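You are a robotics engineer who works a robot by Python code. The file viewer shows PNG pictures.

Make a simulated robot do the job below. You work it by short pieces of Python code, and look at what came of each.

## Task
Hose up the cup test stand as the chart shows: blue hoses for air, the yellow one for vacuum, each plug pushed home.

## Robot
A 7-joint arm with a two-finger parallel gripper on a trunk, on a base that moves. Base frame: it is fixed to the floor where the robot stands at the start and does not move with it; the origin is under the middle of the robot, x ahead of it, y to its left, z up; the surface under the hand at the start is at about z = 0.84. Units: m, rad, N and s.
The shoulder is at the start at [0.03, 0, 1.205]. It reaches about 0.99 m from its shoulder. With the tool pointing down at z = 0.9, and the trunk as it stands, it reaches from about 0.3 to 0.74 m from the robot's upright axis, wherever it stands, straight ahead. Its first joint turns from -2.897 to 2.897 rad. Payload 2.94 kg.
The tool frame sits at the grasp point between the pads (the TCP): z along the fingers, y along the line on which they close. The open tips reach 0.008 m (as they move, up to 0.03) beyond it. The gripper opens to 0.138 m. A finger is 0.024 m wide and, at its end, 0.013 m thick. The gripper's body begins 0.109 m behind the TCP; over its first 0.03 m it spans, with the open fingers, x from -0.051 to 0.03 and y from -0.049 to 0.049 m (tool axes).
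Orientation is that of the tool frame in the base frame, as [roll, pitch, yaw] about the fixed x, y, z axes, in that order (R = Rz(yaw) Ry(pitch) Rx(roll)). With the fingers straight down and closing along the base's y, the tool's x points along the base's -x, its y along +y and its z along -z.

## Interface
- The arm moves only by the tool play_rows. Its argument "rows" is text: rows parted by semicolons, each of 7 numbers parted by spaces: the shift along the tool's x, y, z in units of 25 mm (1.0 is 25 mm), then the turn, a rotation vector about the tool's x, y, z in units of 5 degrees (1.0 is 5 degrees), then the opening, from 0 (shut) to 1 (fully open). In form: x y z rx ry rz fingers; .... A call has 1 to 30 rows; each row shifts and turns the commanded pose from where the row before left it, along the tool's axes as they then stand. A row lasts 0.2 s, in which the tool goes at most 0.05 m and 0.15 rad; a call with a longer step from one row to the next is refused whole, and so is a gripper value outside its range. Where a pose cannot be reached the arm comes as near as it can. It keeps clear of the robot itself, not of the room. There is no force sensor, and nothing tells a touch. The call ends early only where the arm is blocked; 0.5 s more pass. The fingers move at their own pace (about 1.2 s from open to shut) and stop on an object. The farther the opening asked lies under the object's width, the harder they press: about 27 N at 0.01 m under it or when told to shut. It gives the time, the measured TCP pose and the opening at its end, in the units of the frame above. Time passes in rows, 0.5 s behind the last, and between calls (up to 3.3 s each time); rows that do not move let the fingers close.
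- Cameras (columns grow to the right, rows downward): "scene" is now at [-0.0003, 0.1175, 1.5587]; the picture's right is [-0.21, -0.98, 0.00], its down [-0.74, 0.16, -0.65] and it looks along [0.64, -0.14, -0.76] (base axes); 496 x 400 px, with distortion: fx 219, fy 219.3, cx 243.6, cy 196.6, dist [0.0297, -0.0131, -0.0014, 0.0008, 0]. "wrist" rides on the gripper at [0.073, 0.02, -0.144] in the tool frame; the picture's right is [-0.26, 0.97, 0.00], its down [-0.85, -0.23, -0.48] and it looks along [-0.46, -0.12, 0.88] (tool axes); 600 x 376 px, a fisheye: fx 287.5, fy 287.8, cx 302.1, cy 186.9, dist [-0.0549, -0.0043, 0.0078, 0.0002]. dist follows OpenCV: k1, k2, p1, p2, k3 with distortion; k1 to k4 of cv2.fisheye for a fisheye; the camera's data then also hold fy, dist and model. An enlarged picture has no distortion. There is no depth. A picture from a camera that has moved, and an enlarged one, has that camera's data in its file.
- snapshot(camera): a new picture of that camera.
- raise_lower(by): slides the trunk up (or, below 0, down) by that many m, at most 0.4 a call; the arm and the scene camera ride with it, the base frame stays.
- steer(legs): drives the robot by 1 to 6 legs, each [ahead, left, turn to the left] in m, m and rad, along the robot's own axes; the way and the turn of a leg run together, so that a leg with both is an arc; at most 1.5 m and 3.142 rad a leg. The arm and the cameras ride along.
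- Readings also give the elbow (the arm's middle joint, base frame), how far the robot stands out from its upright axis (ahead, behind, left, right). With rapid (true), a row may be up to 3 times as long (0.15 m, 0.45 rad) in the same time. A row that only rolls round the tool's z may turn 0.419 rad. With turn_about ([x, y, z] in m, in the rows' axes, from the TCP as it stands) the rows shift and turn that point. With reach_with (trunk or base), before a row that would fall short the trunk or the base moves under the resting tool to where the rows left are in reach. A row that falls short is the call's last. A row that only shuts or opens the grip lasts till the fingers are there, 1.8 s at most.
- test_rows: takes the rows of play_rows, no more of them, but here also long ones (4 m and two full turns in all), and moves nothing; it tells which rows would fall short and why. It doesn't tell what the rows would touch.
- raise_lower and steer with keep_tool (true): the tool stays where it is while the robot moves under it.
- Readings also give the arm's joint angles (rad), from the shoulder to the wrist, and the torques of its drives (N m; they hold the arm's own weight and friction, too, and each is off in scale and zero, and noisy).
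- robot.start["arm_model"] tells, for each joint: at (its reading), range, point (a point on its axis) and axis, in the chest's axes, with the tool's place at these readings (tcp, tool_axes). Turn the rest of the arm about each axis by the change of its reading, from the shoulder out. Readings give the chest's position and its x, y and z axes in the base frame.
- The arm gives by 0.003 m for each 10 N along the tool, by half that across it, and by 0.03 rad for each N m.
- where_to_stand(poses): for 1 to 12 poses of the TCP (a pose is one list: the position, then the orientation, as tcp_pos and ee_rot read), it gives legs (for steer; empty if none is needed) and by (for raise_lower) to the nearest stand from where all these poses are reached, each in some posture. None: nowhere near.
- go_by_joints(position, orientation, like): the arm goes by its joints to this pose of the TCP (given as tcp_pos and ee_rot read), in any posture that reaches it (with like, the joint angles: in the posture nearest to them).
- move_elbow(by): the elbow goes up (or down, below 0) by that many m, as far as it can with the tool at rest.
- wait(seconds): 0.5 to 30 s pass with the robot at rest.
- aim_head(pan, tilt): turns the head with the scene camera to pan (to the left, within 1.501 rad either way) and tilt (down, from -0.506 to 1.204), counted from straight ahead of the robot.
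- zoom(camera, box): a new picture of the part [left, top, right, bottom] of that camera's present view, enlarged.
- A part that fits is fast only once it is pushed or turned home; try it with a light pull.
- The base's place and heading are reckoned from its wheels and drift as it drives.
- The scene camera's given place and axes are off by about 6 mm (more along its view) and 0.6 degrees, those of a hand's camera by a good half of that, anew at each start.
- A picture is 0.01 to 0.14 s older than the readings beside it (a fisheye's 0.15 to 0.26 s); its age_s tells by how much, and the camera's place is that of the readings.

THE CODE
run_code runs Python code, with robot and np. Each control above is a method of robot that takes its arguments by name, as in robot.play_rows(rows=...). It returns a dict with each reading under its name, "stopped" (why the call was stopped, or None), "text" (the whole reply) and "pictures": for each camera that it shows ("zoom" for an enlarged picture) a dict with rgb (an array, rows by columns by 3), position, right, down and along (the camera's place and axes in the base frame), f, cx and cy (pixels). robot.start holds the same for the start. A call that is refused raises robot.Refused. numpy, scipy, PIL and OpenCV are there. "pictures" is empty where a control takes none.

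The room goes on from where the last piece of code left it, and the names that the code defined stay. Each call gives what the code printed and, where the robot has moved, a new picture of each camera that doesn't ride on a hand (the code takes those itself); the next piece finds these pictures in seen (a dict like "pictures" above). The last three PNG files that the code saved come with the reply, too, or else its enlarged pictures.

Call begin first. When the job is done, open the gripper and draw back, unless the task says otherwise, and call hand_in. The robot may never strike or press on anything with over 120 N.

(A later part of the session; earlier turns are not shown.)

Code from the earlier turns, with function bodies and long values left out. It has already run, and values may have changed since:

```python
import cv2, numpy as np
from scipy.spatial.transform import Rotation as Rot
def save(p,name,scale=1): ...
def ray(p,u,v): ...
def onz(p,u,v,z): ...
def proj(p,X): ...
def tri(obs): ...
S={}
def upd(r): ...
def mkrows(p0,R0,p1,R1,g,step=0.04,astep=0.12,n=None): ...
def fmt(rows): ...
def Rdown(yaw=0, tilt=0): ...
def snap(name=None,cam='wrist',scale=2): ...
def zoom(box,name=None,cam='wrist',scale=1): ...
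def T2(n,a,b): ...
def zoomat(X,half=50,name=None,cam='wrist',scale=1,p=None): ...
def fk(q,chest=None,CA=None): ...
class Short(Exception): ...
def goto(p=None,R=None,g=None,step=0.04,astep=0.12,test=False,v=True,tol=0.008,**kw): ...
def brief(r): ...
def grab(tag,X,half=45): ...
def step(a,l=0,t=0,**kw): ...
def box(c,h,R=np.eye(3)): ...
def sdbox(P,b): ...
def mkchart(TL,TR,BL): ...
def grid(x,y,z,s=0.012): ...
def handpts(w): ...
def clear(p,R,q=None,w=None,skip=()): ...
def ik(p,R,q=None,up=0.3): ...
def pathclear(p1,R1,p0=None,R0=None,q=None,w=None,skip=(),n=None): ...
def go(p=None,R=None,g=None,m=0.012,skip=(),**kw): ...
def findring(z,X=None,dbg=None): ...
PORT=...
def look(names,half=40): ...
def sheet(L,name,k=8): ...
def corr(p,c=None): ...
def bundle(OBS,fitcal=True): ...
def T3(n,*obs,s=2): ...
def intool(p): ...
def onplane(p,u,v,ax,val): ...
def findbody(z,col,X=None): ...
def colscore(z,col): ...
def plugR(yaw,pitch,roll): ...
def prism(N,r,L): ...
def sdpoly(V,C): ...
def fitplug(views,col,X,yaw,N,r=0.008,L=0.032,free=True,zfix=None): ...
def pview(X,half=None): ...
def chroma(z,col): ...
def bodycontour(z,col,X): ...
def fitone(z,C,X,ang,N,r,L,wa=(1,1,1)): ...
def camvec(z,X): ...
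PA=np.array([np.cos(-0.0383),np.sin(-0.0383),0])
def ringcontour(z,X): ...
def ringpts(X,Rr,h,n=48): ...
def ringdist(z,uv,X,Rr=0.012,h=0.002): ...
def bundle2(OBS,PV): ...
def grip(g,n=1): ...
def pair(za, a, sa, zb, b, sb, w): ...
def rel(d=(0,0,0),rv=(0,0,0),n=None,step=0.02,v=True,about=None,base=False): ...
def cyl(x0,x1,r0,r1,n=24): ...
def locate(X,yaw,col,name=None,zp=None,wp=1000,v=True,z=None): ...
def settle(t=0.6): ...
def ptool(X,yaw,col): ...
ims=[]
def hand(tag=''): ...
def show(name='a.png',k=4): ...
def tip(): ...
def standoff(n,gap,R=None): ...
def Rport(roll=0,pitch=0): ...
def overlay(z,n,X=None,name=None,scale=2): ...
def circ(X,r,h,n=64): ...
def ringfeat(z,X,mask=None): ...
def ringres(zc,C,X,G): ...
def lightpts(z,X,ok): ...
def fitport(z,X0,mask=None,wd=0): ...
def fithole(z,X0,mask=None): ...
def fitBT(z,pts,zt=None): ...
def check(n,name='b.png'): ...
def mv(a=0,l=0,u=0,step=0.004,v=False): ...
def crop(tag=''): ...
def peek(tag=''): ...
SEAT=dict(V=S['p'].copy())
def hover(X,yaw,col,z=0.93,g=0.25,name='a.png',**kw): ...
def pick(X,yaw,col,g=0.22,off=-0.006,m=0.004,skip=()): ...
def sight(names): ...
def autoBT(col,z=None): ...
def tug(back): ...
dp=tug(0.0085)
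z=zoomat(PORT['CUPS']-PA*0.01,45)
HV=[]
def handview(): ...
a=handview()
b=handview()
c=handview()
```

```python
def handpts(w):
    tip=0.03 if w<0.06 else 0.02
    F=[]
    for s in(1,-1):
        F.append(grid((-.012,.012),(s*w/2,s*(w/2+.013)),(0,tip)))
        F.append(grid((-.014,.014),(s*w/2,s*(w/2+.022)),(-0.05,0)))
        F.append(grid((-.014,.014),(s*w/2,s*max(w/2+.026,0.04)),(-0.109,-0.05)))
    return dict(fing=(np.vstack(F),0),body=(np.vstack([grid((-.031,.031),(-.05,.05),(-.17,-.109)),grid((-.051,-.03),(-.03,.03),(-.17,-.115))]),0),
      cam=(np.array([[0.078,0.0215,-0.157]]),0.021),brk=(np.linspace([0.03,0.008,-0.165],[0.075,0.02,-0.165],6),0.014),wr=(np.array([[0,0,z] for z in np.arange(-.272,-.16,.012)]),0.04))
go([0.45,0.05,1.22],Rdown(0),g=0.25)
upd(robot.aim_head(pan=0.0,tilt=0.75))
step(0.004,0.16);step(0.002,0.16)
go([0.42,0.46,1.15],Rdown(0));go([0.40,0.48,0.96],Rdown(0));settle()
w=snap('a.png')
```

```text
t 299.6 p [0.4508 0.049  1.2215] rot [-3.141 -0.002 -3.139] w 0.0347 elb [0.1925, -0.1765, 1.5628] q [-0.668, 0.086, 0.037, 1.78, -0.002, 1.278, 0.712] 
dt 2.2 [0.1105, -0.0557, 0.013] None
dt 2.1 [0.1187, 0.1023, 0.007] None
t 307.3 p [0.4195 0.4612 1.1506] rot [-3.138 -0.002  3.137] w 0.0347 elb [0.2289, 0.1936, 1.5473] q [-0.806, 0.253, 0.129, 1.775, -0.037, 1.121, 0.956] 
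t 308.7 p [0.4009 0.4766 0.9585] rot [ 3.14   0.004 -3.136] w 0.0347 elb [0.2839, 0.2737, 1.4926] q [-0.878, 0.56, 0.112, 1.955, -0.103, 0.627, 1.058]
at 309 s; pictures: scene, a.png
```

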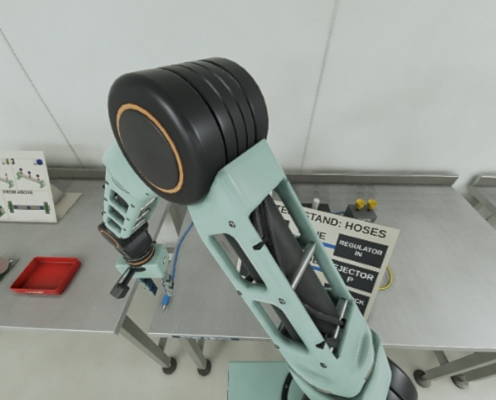

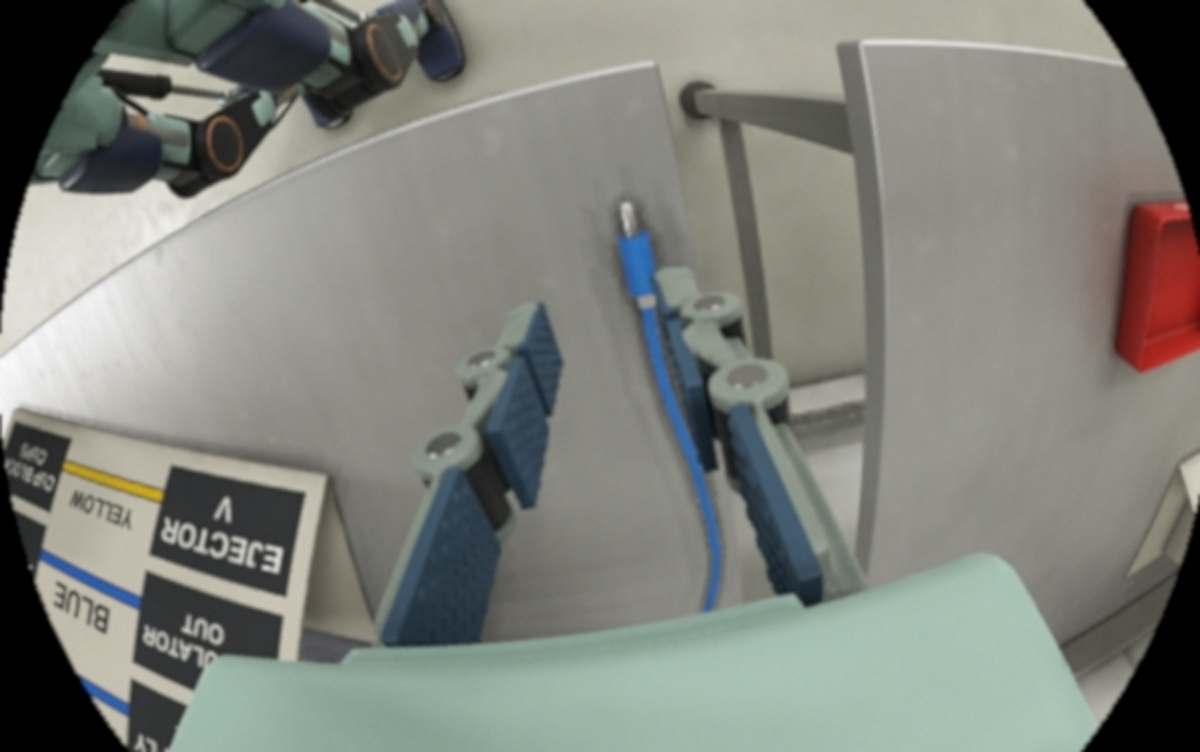

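```python
def colscore(z,col):
    im=z['rgb'].astype(float);R_,G_,B_=im[...,0],im[...,1],im[...,2]
    if col=='y': return ((R_+G_)/2-B_)/(im.sum(2)+30)
    m=((B_-R_)>0.66*B_)&(B_-R_>70)&((G_-R_)>0.33*(B_-R_))
    return 0.3*cv2.morphologyEx(m.astype(np.uint8),cv2.MORPH_CLOSE,np.ones((5,5),np.uint8))
X=onz(corr(w),637/2,266/2,0.848);print(X)
X,yaw=hover(X,-0.1,'b',z=0.92)
print(S['z']['rgb'][280:320:10,280:320:10])
```

```text
[0.4117 0.4912 0.848 ]
t 310.1 p [0.4059 0.4939 0.9217] rot [ 3.139 -0.003  3.039] w 0.0347 elb [0.2953, 0.3027, 1.4659] q [-0.916, 0.67, 0.079, 1.894, -0.08, 0.581, 1.154] 
plug [ 0.4143  0.4915  0.843  -0.04   -0.      0.0735] e 0.12 on table [0.4121 0.4923 0.8495] tool [-0.0089 -0.0014  0.0787]
[[[ 60 142 211]
  [ 59 141 210]
  [ 60 141 210]
  [ 50 134 206]]

 [[ 60 143 213]
  [ 60 140 210]
  [ 61 142 211]
  [ 59 140 210]]

 [[ 51 137 209]
  [ 60 142 211]
  [ 61 141 210]
  [ 60 139 209]]

 [[ 57 133 203]
  [ 61 141 210]
  [ 60 140 209]
  [ 61 141 211]]]
at 311 s; pictures: scene, a.png
```

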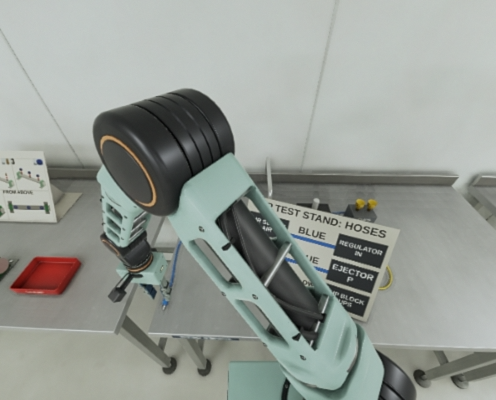

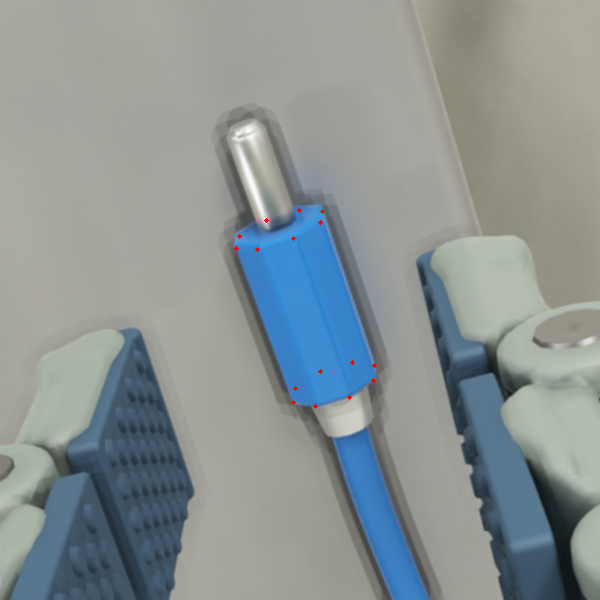

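```python
def ptool(X,yaw,col):
    x,xz=locate(X,yaw,col,v=False,zp=0.8468);x=x.copy();x[:3]=xz;return S['R'].T@(xz-S['p']),x
X=np.array([0.413,0.492,0.8468])
pick(X,yaw,'b',off=0.0);show('a.png')
go([0.385,0.46,0.90],Rdown(0.3),step=0.015)
go([0.37,0.41,0.90],Rdown(0.95),step=0.015,astep=0.08)
go([0.39,0.35,0.90],Rdown(1.7),step=0.015,astep=0.08)
w=snap('b.png')
```

```text
t 311.5 p [0.4122 0.4916 0.8865] rot [ 3.141 -0.007  3.104] w 0.0303 elb [0.3113, 0.3154, 1.4455] q [-0.897, 0.754, 0.084, 1.871, -0.106, 0.522, 1.094] 
[-0.0013  0.0006  0.04  ] [ 0.4134  0.4921  0.8468 -0.0372 -0.      0.1124]
before grip [ 0.0018 -0.0025  0.0228] [ 0.4123  0.4913  0.8468 -0.04    0.0001  0.0364] [0.4143 0.4937 0.8696]
t 318.5 p [0.4143 0.4924 0.8876] rot [ 3.141 -0.002  3.103] w 0.0139 elb [0.3151, 0.3163, 1.4474] q [-0.901, 0.754, 0.079, 1.869, -0.105, 0.524, 1.096] 
t 319.8 p [0.3839 0.4597 0.8994] rot [-3.141  0.001 -2.841] w 0.0139 elb [0.3042, 0.2936, 1.4684] q [-0.855, 0.658, 0.152, 2.033, -0.213, 0.463, 0.871] 
t 322.0 p [0.3695 0.4114 0.9001] rot [-3.141  0.002 -2.195] w 0.0139 elb [0.3187, 0.2595, 1.4837] q [-0.689, 0.604, 0.284, 2.201, -0.435, 0.387, 0.389] 
t 324.8 p [0.3932 0.35   0.899 ] rot [-3.142 -0.001 -1.437] w 0.0139 elb [0.3469, 0.2002, 1.4889] q [-0.391, 0.588, 0.438, 2.306, -0.703, 0.375, -0.269]
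at 325 s; pictures: scene, a.png, b.png
```

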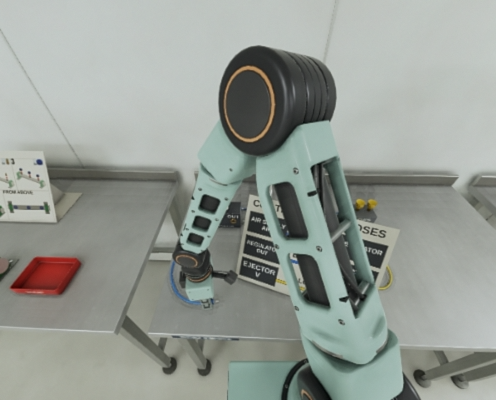

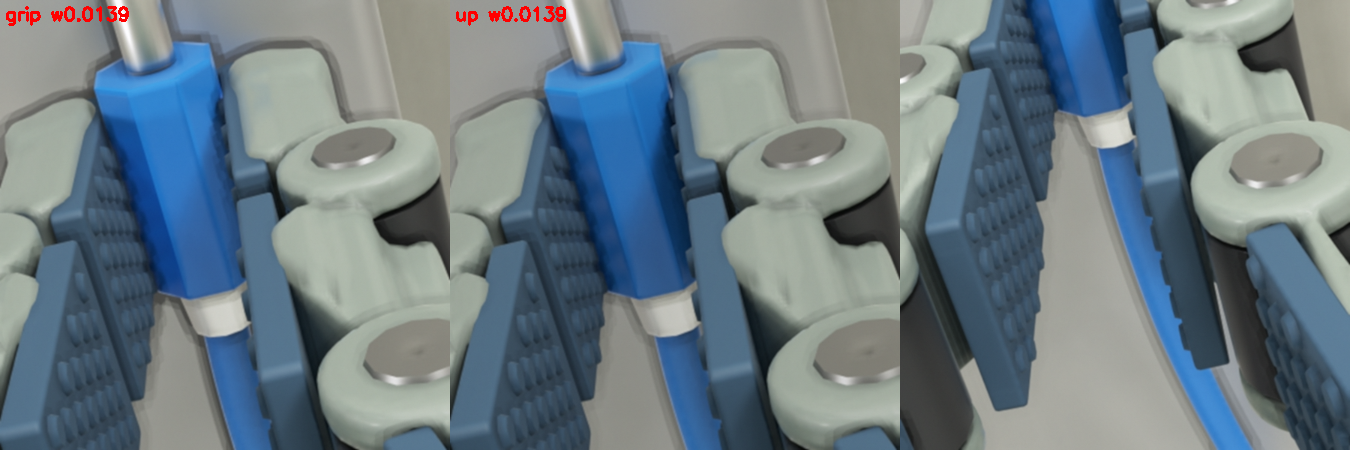

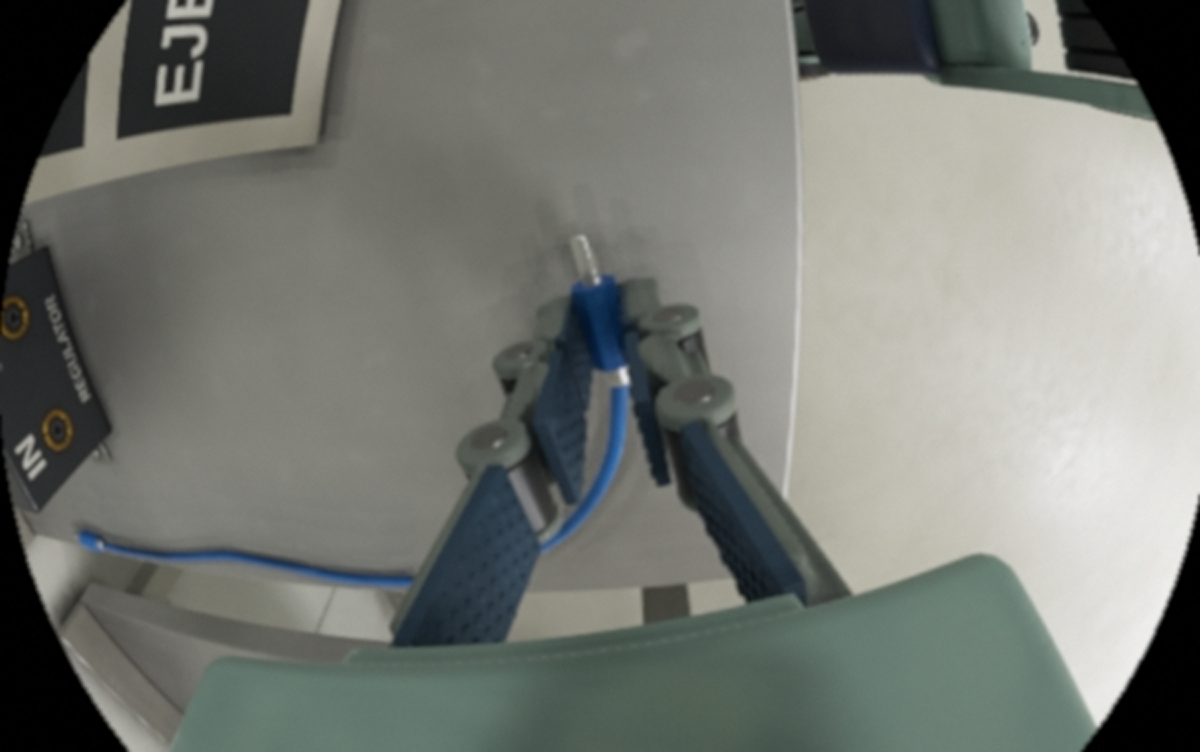

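```python
go([0.40,0.28,0.895],Rdown(1.8),step=0.015,astep=0.08)
go([0.445,0.315,0.89],Rdown(2.4),step=0.015,astep=0.08)
go([0.445,0.315,0.872],Rdown(2.4),step=0.01,m=-0.001);settle()
w=snap('a.png')
```

```text
t 326.2 p [0.3973 0.2777 0.8955] rot [-3.138  0.001 -1.345] w 0.0139 elb [0.3497, 0.1669, 1.4987] q [-0.255, 0.541, 0.386, 2.438, -0.806, 0.274, -0.412] 
t 328.4 p [0.447  0.3177 0.8891] rot [ 3.134  0.005 -0.739] w 0.0139 elb [0.3942, 0.1462, 1.465] q [-0.087, 0.695, 0.6, 2.232, -0.897, 0.478, -0.984] 
t 329.5 p [0.444  0.3131 0.8723] rot [ 3.139 -0.002 -0.74 ] w 0.0139 elb [0.4042, 0.1567, 1.4565] q [-0.147, 0.719, 0.529, 2.243, -0.963, 0.421, -0.915]
at 330 s; pictures: scene, a.png
```

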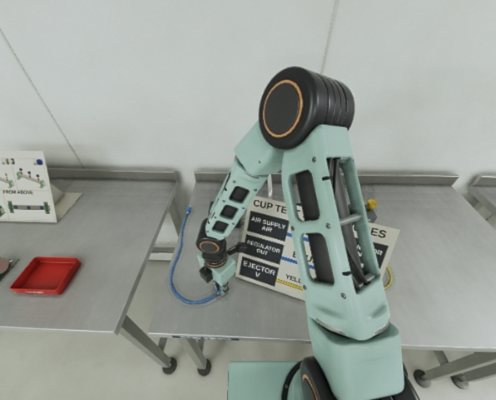

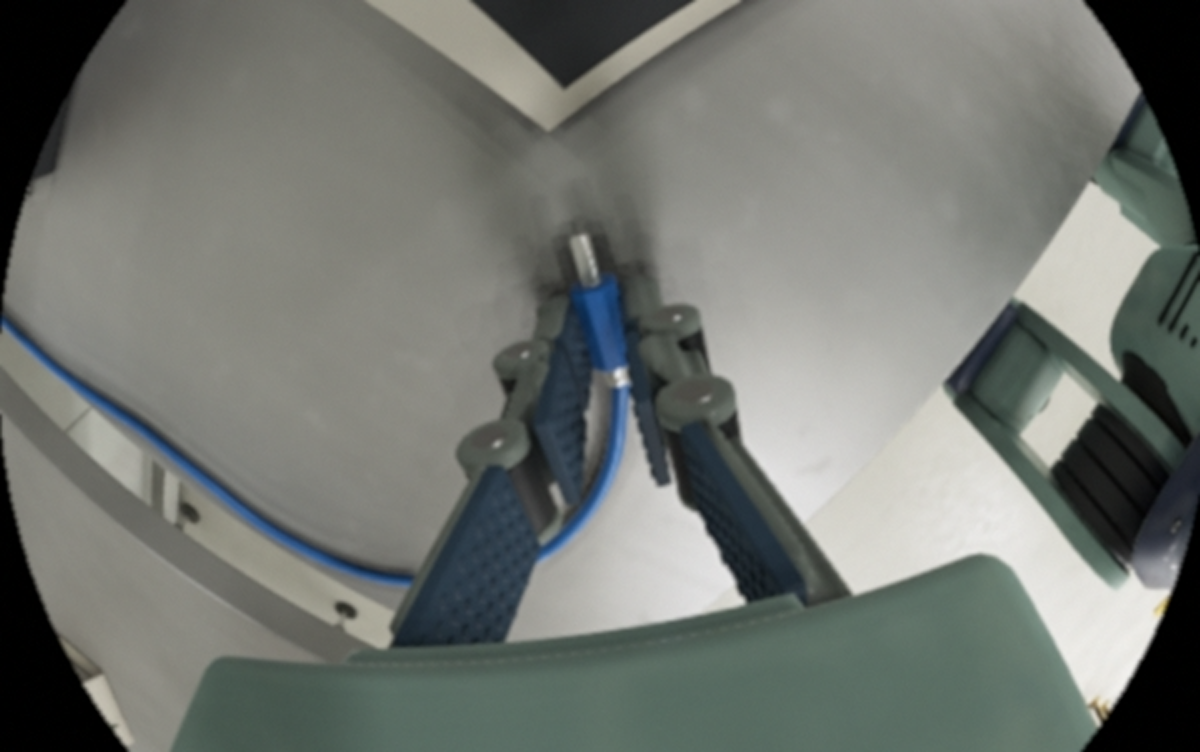

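```python
z=zoom([140,195,260,315],'a.png',cam='scene',scale=2)
print(z['rgb'].shape)
```

```text
(394, 496, 3)
at 330 s; pictures: a.png
```

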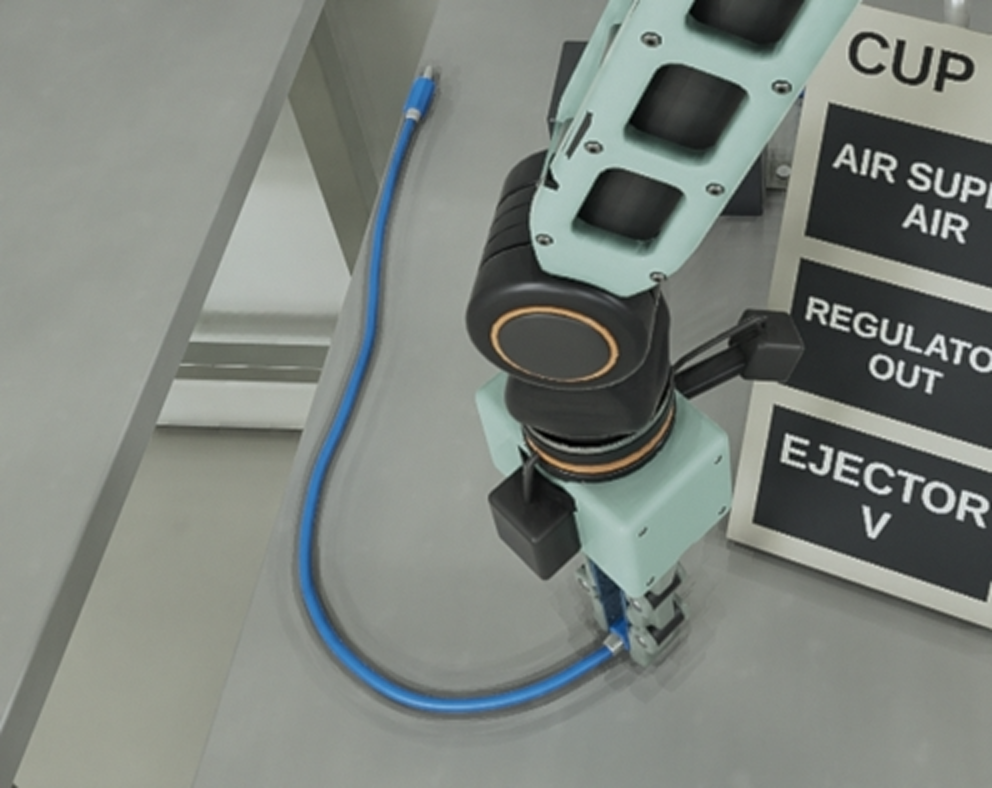

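```python
grip(0.13);grip(0.22);settle()
go([0.44,0.315,0.90],Rdown(2.4),m=-0.002,step=0.01)
go([0.43,0.35,0.98],Rdown(2.2));settle()
w=snap('a.png')
go([0.43,0.37,1.0],Rdown(0.3),astep=0.14)
go([0.42,0.37,0.98],Rdown(-1.5),astep=0.14);settle()
w=snap('b.png');print(S['r']['text'])
```

```text
t 332.9 p [0.4401 0.3163 0.901 ] rot [ 3.141 -0.004 -0.741] w 0.0304 elb [0.384, 0.1407, 1.4753] q [-0.087, 0.656, 0.613, 2.262, -0.883, 0.475, -0.974] 
t 334.1 p [0.4273 0.3497 0.9781] rot [-3.137  0.002 -0.946] w 0.0304 elb [0.3358, 0.1314, 1.5113] q [-0.023, 0.489, 0.799, 2.225, -0.595, 0.642, -0.934] 
t 337.9 p [0.4322 0.3692 1.    ] rot [ 3.136  0.001 -2.843] w 0.0304 elb [0.2873, 0.1747, 1.5306] q [-0.405, 0.37, 0.393, 2.157, -0.229, 0.649, 0.663] 
t 340.9 p [0.4189 0.3708 0.9811] rot [3.141 0.008 1.639] w 0.0304 elb [0.2594, 0.2207, 1.5278] q [-0.819, 0.38, -0.045, 2.185, 0.019, 0.581, 2.269] 
clock: 341.5
tcp_pos: [0.4191, 0.3707, 0.9811]
ee_rot: [-3.141, 0.009, 1.643]
gripper_width: 0.0304
joint angles: [-0.819, 0.38, -0.045, 2.185, 0.019, 0.581, 2.267]
joint torques: [0.4, -12.44, -0.32, -4.14, 0.1, 0.04, -0.07]
elbow: [0.2594, 0.2207, 1.5278]
trunk travel left (down, up): [-0.426, 0.028]
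robot x, y, heading: [0.1187, 0.1025, 0.007]
stands out: [0.358, 0.283, 0.367, 0.283]
chest position: [0.1169, 0.1002, 1.2058]
chest axes: [[1.0, 0.0069, 0.0], [-0.0069, 1.0, 0.0], [0.0, 0.0, 1.0]]
head pan, tilt: [0.0, 0.75]
at 341 s; pictures: scene, a.png, b.png
```

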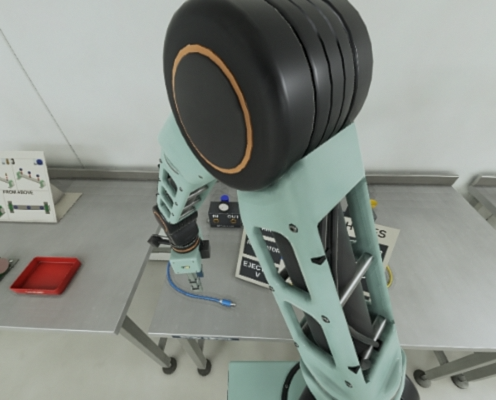

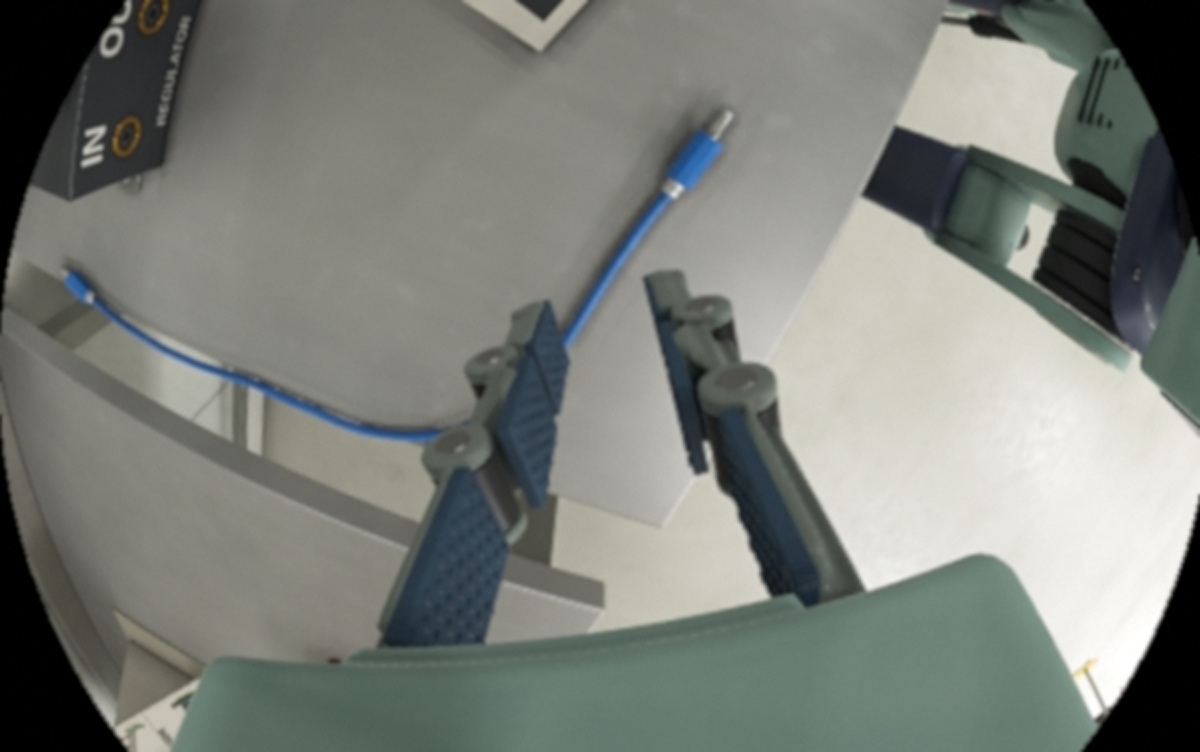

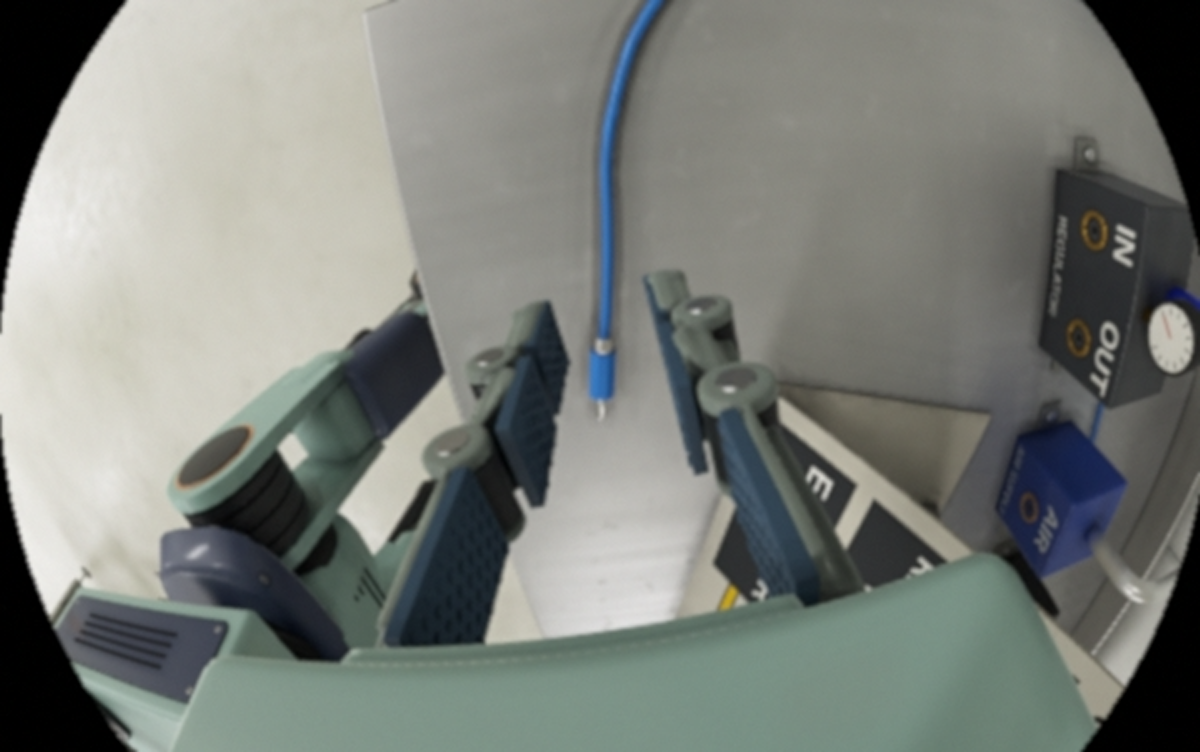

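```python
X=onz(corr(w),602/2,375/2,0.8468);Xh=onz(corr(w),605/2,300/2,0.8468);yaw=np.arctan2(*(X-Xh)[1::-1]);print(X,yaw)
X,yaw=hover(X,yaw,'b',z=0.92,name=None)
X=ptool(X,yaw,'b')[1][:3]
pick(X,yaw,'b');show('a.png')
BT=autoBT('b')
z=zoom([140,195,260,315],'b.png',cam='scene',scale=2)
```

```text
[0.4022 0.293  0.8468] -1.7996109749039868
t 342.5 p [0.4038 0.3005 0.9205] rot [-3.141 -0.005  1.346] w 0.0346 elb [0.2886, 0.2228, 1.5173] q [-0.728, 0.449, -0.086, 2.393, 0.134, 0.302, 2.327] 
plug [ 0.4028  0.2948  0.8442 -1.8124 -0.0001 -0.0081] e 0.38 on table [0.4037 0.2964 0.8495] tool [-0.0055  0.0003  0.0761]
t 343.9 p [0.4043 0.3009 0.8869] rot [3.141 0.    1.326] w 0.0302 elb [0.3164, 0.2431, 1.4931] q [-0.714, 0.555, -0.065, 2.377, 0.164, 0.213, 2.32] 
[-0.0061 -0.0004  0.04  ] [ 0.4024  0.2951  0.8468 -1.8005  0.      0.0419]
before grip [0.0017 0.0001 0.0233] [ 0.4042  0.3014  0.8468 -1.7992 -0.0001 -0.0783] [0.4038 0.2998 0.8701]
t 350.8 p [0.4048 0.2983 0.8871] rot [-3.141 -0.001  1.341] w 0.0138 elb [0.314, 0.2431, 1.4927] q [-0.714, 0.555, -0.068, 2.375, 0.166, 0.215, 2.302] 
BT [-0.005   0.0003] e 0.27 169
at 351 s; pictures: scene, a.png, b.png
```

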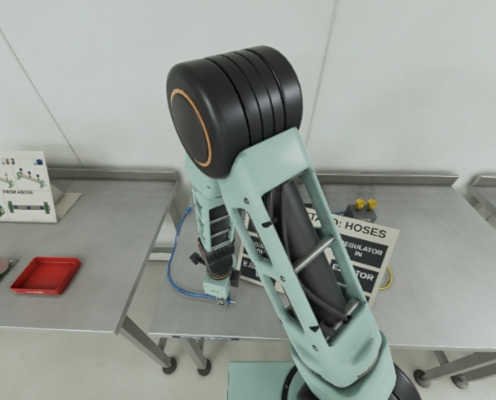

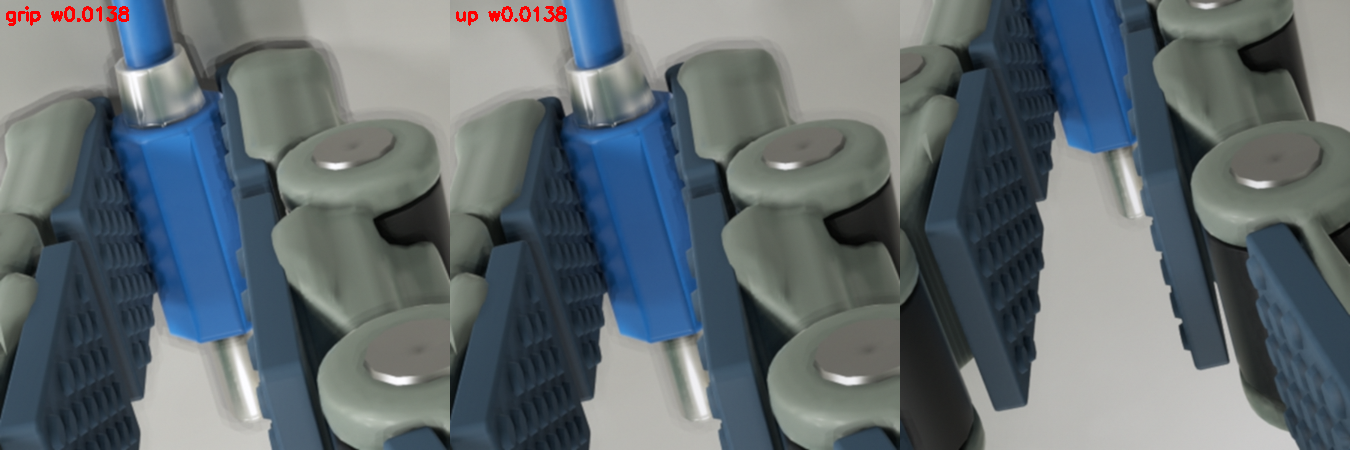

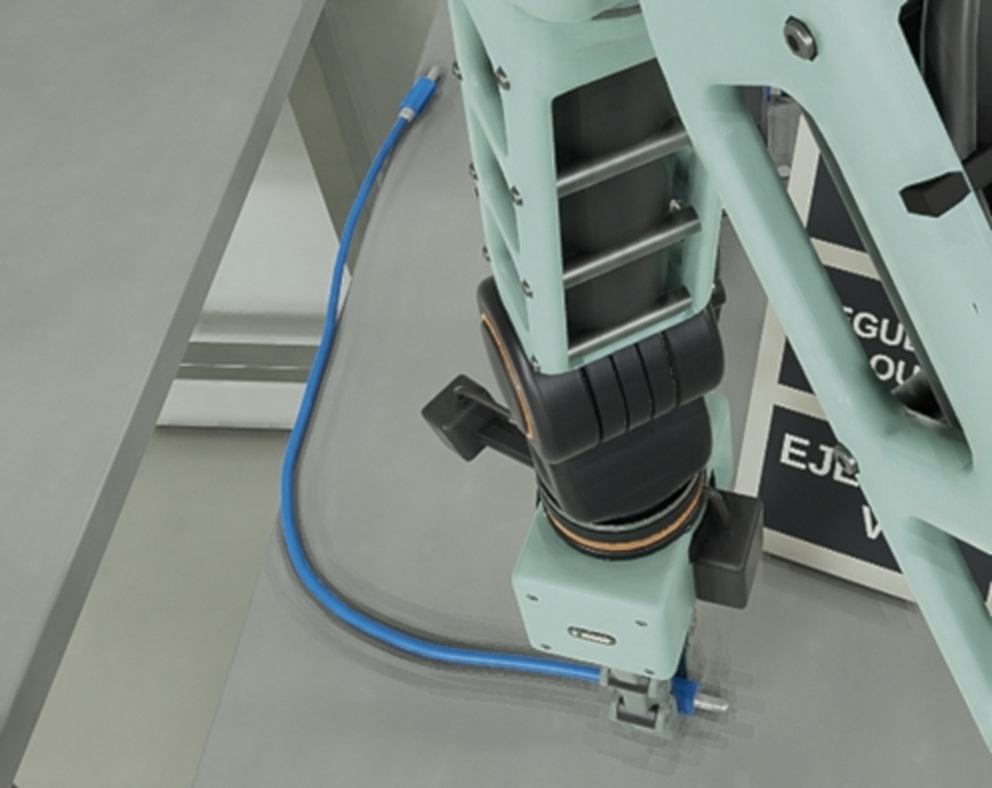

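```python
go([0.39,0.24,0.91],Rdown(-1.8),step=0.015)
go([0.42,0.27,1.0],Rdown(-1.8),step=0.02)
go([0.50,0.32,1.06],Rdown(-1.7),step=0.02)
go([0.62,0.32,1.06],Rdown(-1.4),step=0.02);settle()
w=snap('a.png');z=zoom([140,165,280,305],'b.png',cam='scene',scale=2)
```

```text
t 352.2 p [0.3892 0.2425 0.9094] rot [-3.141 -0.001  1.341] w 0.0138 elb [0.3007, 0.1944, 1.5174] q [-0.546, 0.429, -0.031, 2.524, 0.073, 0.188, 2.253] 
t 354.2 p [0.4199 0.2702 1.0006] rot [-3.141  0.     1.341] w 0.0138 elb [0.2332, 0.1643, 1.5479] q [-0.632, 0.208, -0.091, 2.377, 0.033, 0.559, 2.323] 
t 356.2 p [0.5025 0.3192 1.0607] rot [-3.141 -0.004  1.438] w 0.0138 elb [0.2582, 0.1761, 1.5395] q [-0.613, 0.284, -0.077, 2.021, 0.031, 0.834, 2.227] 
t 358.3 p [0.618  0.319  1.0585] rot [3.135 0.002 1.748] w 0.0138 elb [0.3338, 0.1945, 1.5009] q [-0.463, 0.524, -0.044, 1.649, 0.019, 0.963, 1.815]
at 360 s; pictures: scene, a.png, b.png
```

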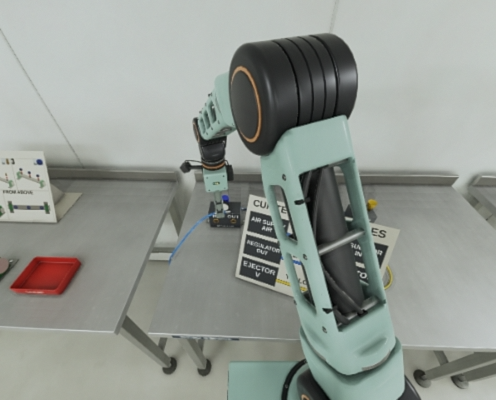

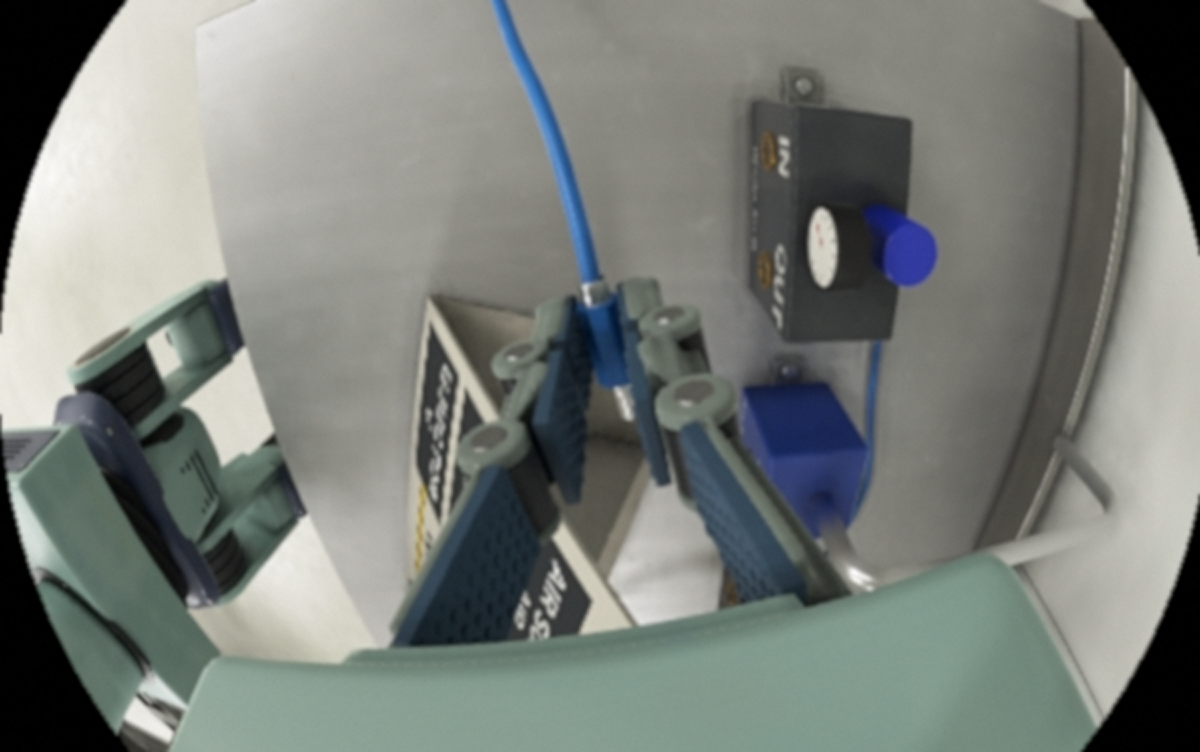

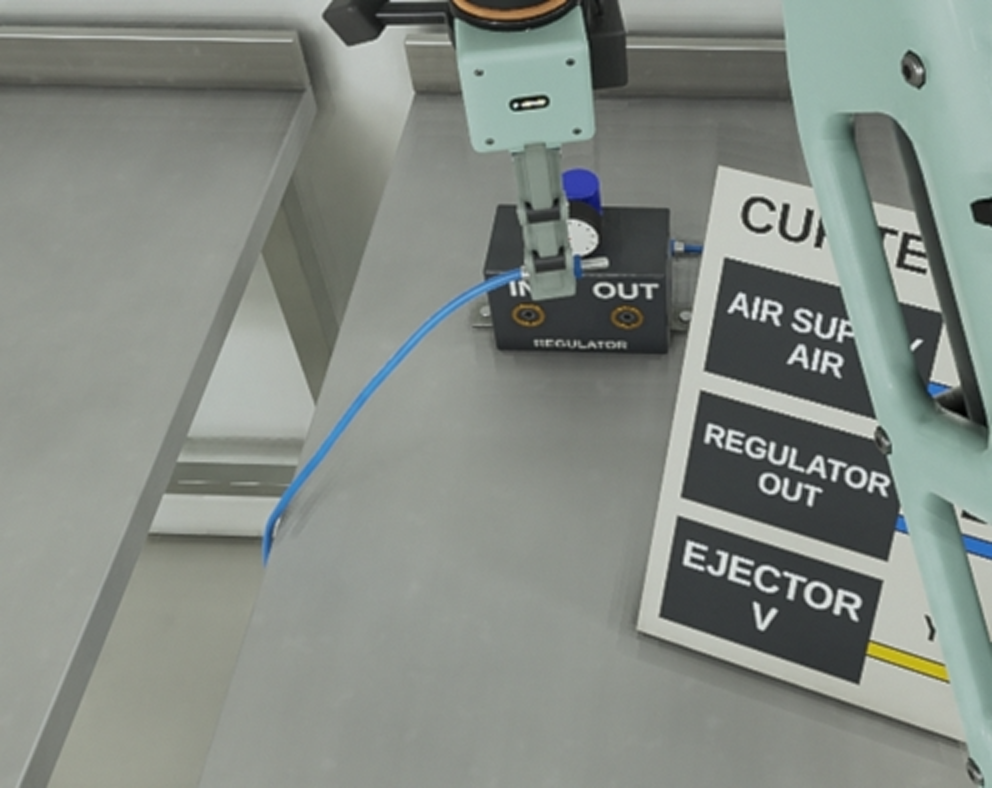

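```python
go([0.52,0.33,1.15],Rdown(-1.2),step=0.015)
go([0.50,0.28,1.30],Rdown(-1.1),step=0.015);settle(1)
z=zoom([110,120,290,300],'a.png',cam='scene',scale=1.5)
go([0.52,0.24,1.36],Rdown(-1.1),step=0.012);settle(1)
w=snap('c.png');z=zoom([110,120,290,300],'b.png',cam='scene',scale=1.5)
```

```text
t 362.4 p [0.5183 0.3318 1.1506] rot [-3.139  0.004  1.944] w 0.0138 elb [0.2418, 0.1618, 1.5505] q [-0.538, 0.216, 0.016, 1.822, -0.005, 1.107, 1.761] 
t 365.5 p [0.5006 0.2809 1.3023] rot [3.135 0.001 2.038] w 0.0138 elb [0.1847, 0.121, 1.564] q [-0.471, 0.023, -0.01, 1.621, 0.002, 1.491, 1.576] 
t 368.7 p [0.5185 0.2385 1.3576] rot [ 3.14  -0.004  2.044] w 0.0138 elb [0.1938, 0.1185, 1.5606] q [-0.405, 0.047, -0.063, 1.433, 0.007, 1.66, 1.447]
at 370 s; pictures: scene, a.png, c.png, b.png
```

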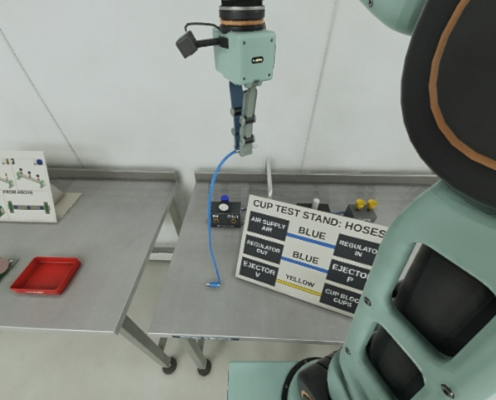

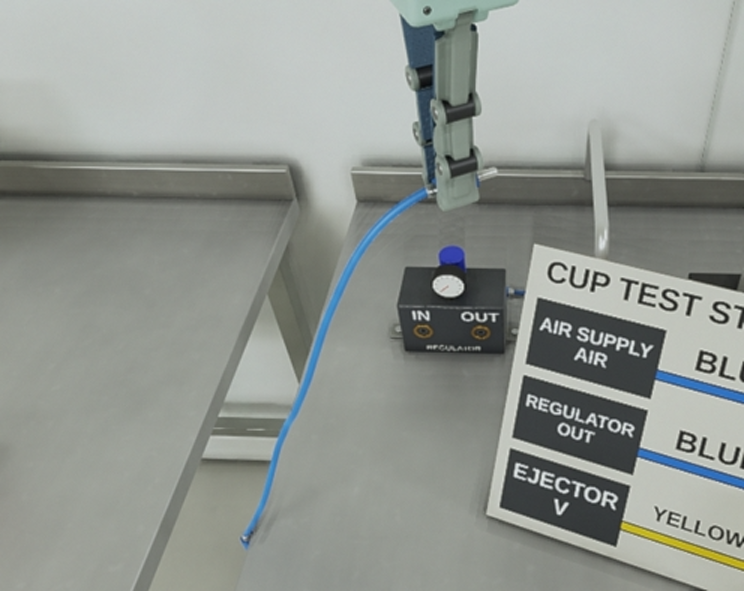

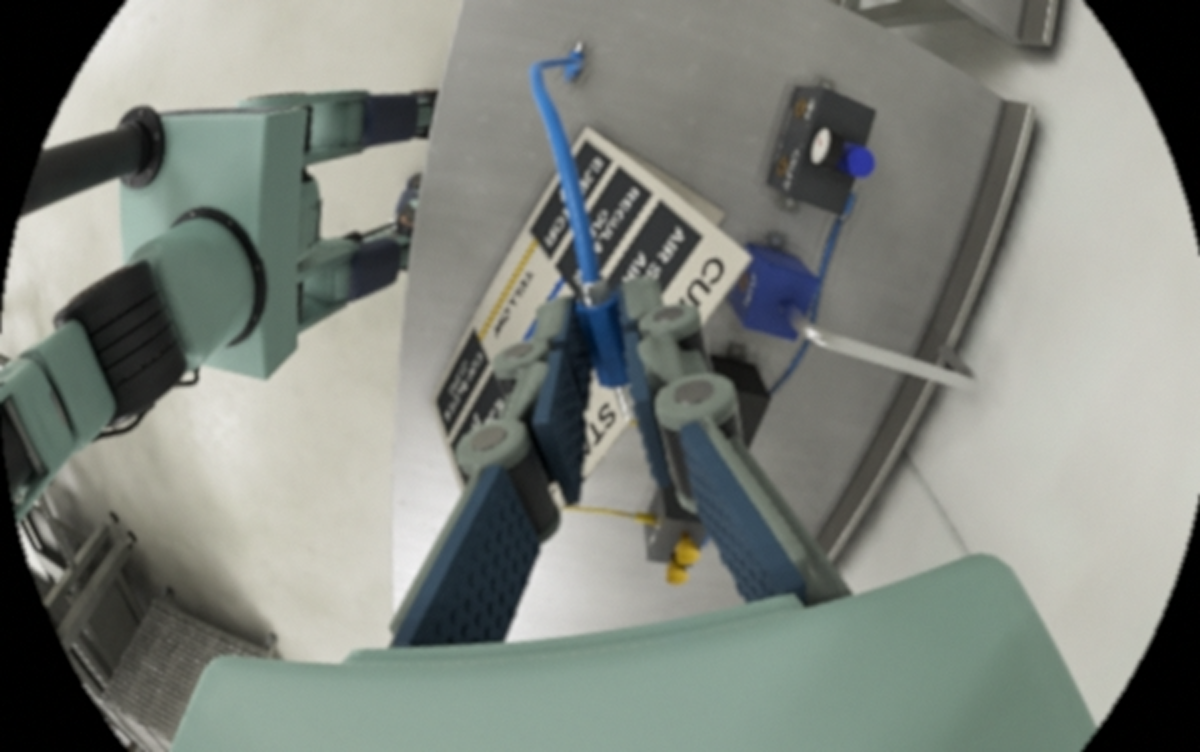

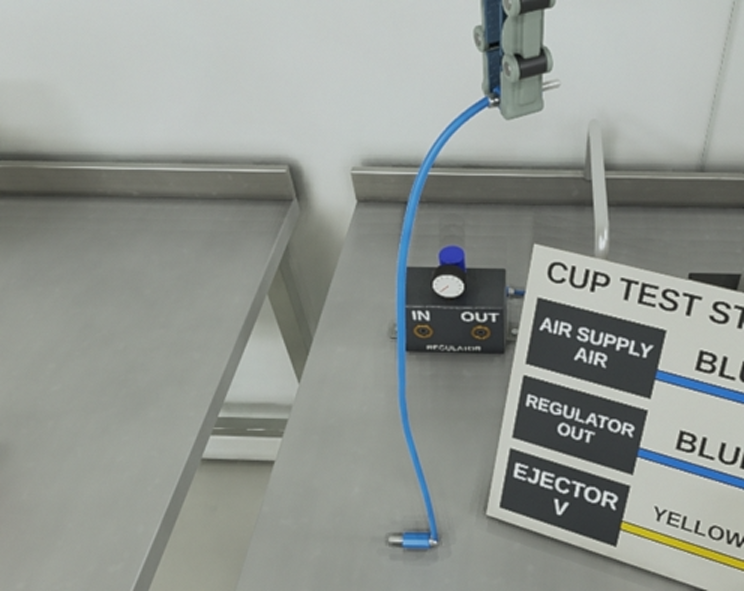

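```python
go([0.60,0.27,1.33],Rdown(-1.3),step=0.015)
go([0.68,0.24,1.26],Rdown(-1.5),step=0.015)
go([0.69,0.13,1.15],Rdown(-1.55),step=0.015);settle()
z=zoom([140,140,320,320],'a.png',cam='scene',scale=1.5)
w=snap('b.png')
def plan(W,p=None,R=None,q=None,w=None):
    p=S['p'] if p is None else p;R=S['R'] if R is None else R;q=S['q'] if q is None else q
    for p1,R1 in W:
        c,q,e=pathclear(p1,R1,p,R,q,w=w);print(np.array(p1),c[:3],'e%.4f'%e,np.round(q,2));p=np.array(p1,float);R=R1
RP=Rport(0.4)
plan([([0.665,0.0,1.05],Rdown(-1.5)),([0.655,-0.01,0.95],Rdown(-1.4)),([0.645,-0.02,0.92],Rot.from_rotvec(PA*0.3).as_matrix()@Rdown(-0.7)),(standoff('P',0.014,RP),RP),(standoff('P',-0.016,RP),RP)])
```

```text
t 372.0 p [0.6001 0.2683 1.3293] rot [ 3.139 -0.001  1.84 ] w 0.0138 elb [0.2748, 0.1532, 1.5392] q [-0.403, 0.298, -0.08, 1.194, 0.026, 1.648, 1.637] 
t 374.4 p [0.6803 0.2402 1.2588] rot [-3.14   0.004  1.644] w 0.0138 elb [0.3426, 0.1633, 1.5063] q [-0.328, 0.503, -0.133, 1.094, 0.059, 1.552, 1.716] 
t 377.4 p [0.6901 0.1306 1.151 ] rot [-3.136  0.002  1.591] w 0.0138 elb [0.348, 0.1302, 1.5022] q [-0.171, 0.506, -0.178, 1.403, 0.089, 1.244, 1.545] 
[0.665 0.    1.05 ] [(0.0569, 'fing', 'chart', 0.41), (0.0571, 'fing', 'sil', 1.0), (0.0725, 'body', 'chart', 1.0)] e0.0000 [ 0.06  0.57 -0.19  1.61  0.12  0.97  1.22]
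[ 0.655 -0.01   0.95 ] [(0.0213, 'fing', 'ej', 1.0), (0.0346, 'fing', 'sil', 1.0), (0.036, 'body', 'chart', 1.0)] e0.0001 [ 0.11  0.71 -0.14  1.7   0.14  0.74  1.08]
[ 0.645 -0.02   0.92 ] [(0.0183, 'cam', 'chart', 1.0), (0.0208, 'fing', 'ej', 0.7), (0.027, 'brk', 'chart', 1.0)] e0.0000 [0.55 0.83 0.22 1.64 0.16 0.8  0.19]
[ 0.6499 -0.0141  0.9068] [(0.0149, 'cam', 'chart', 0.33), (0.0221, 'brk', 'chart', 0.33), (0.0238, 'fing', 'ej', 0.0)] e0.0000 [ 0.72  0.93  0.43  1.58  0.04  0.83 -0.41]
[ 0.6799 -0.0153  0.9068] [(0.0031, 'fing', 'ej', 1.0), (0.0245, 'cam', 'chart', 0.0), (0.0282, 'fing', 'sil', 1.0)] e0.0000 [ 0.68  0.99  0.42  1.46  0.03  0.89 -0.38]
at 378 s; pictures: scene, a.png, b.png
```

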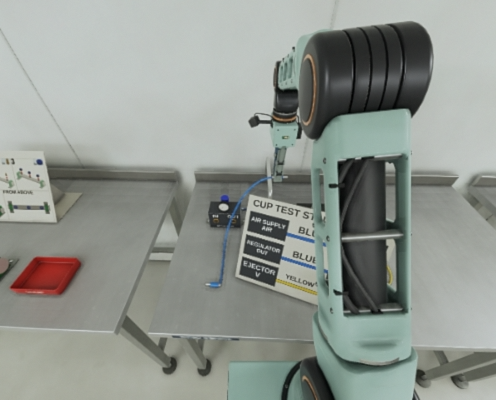

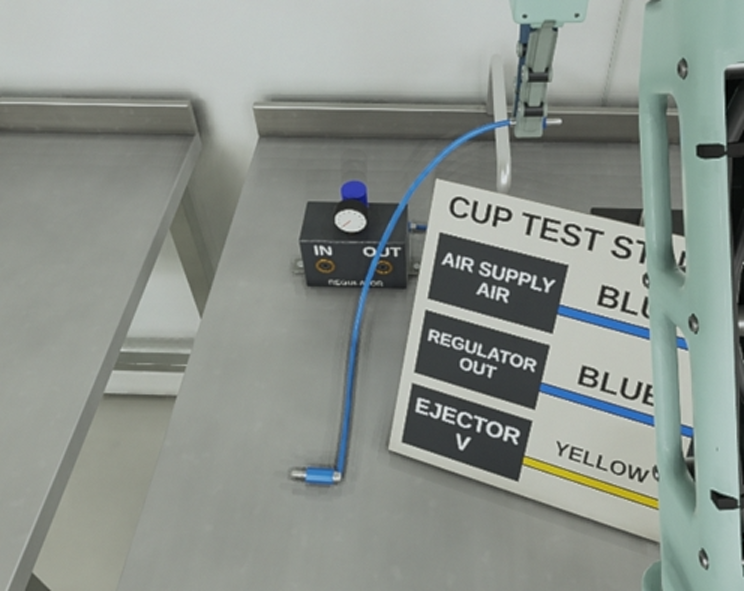

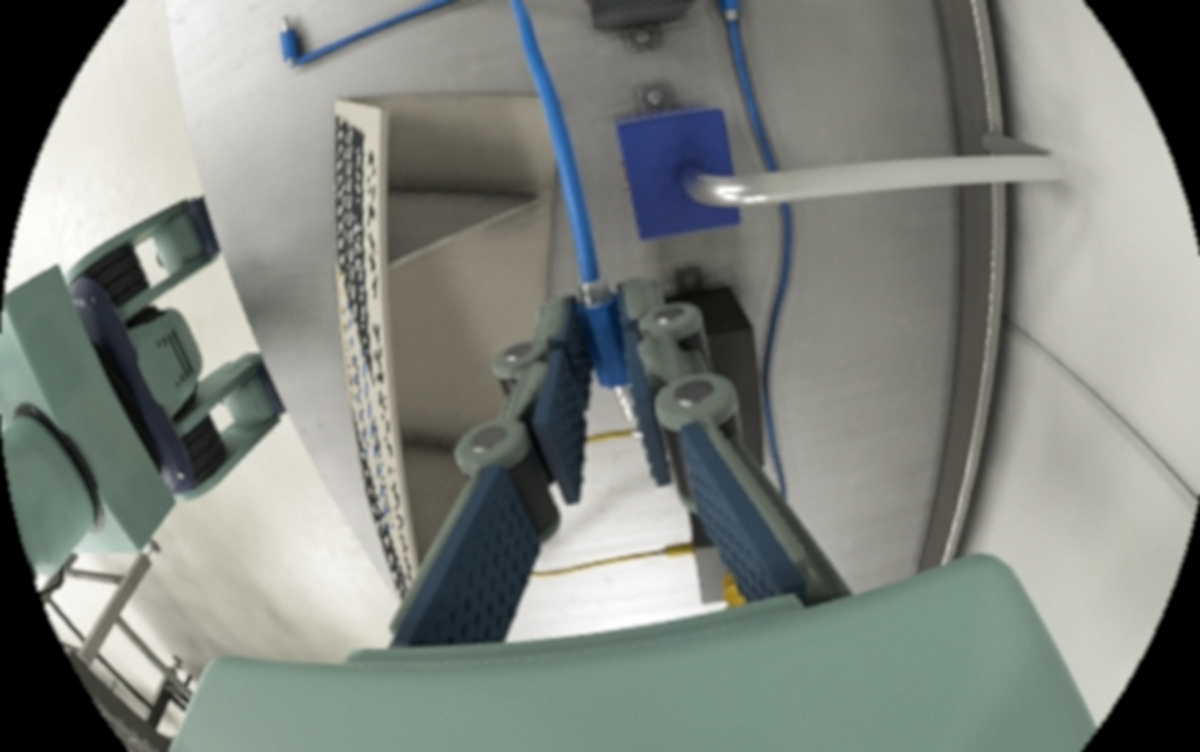

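```python
z=zoom([120,0,180,60],'a.png',scale=1.5)
z=zoom([195,265,240,300],'b.png',cam='scene',scale=1.5)
```

```text
at 378 s; pictures: a.png, b.png
```

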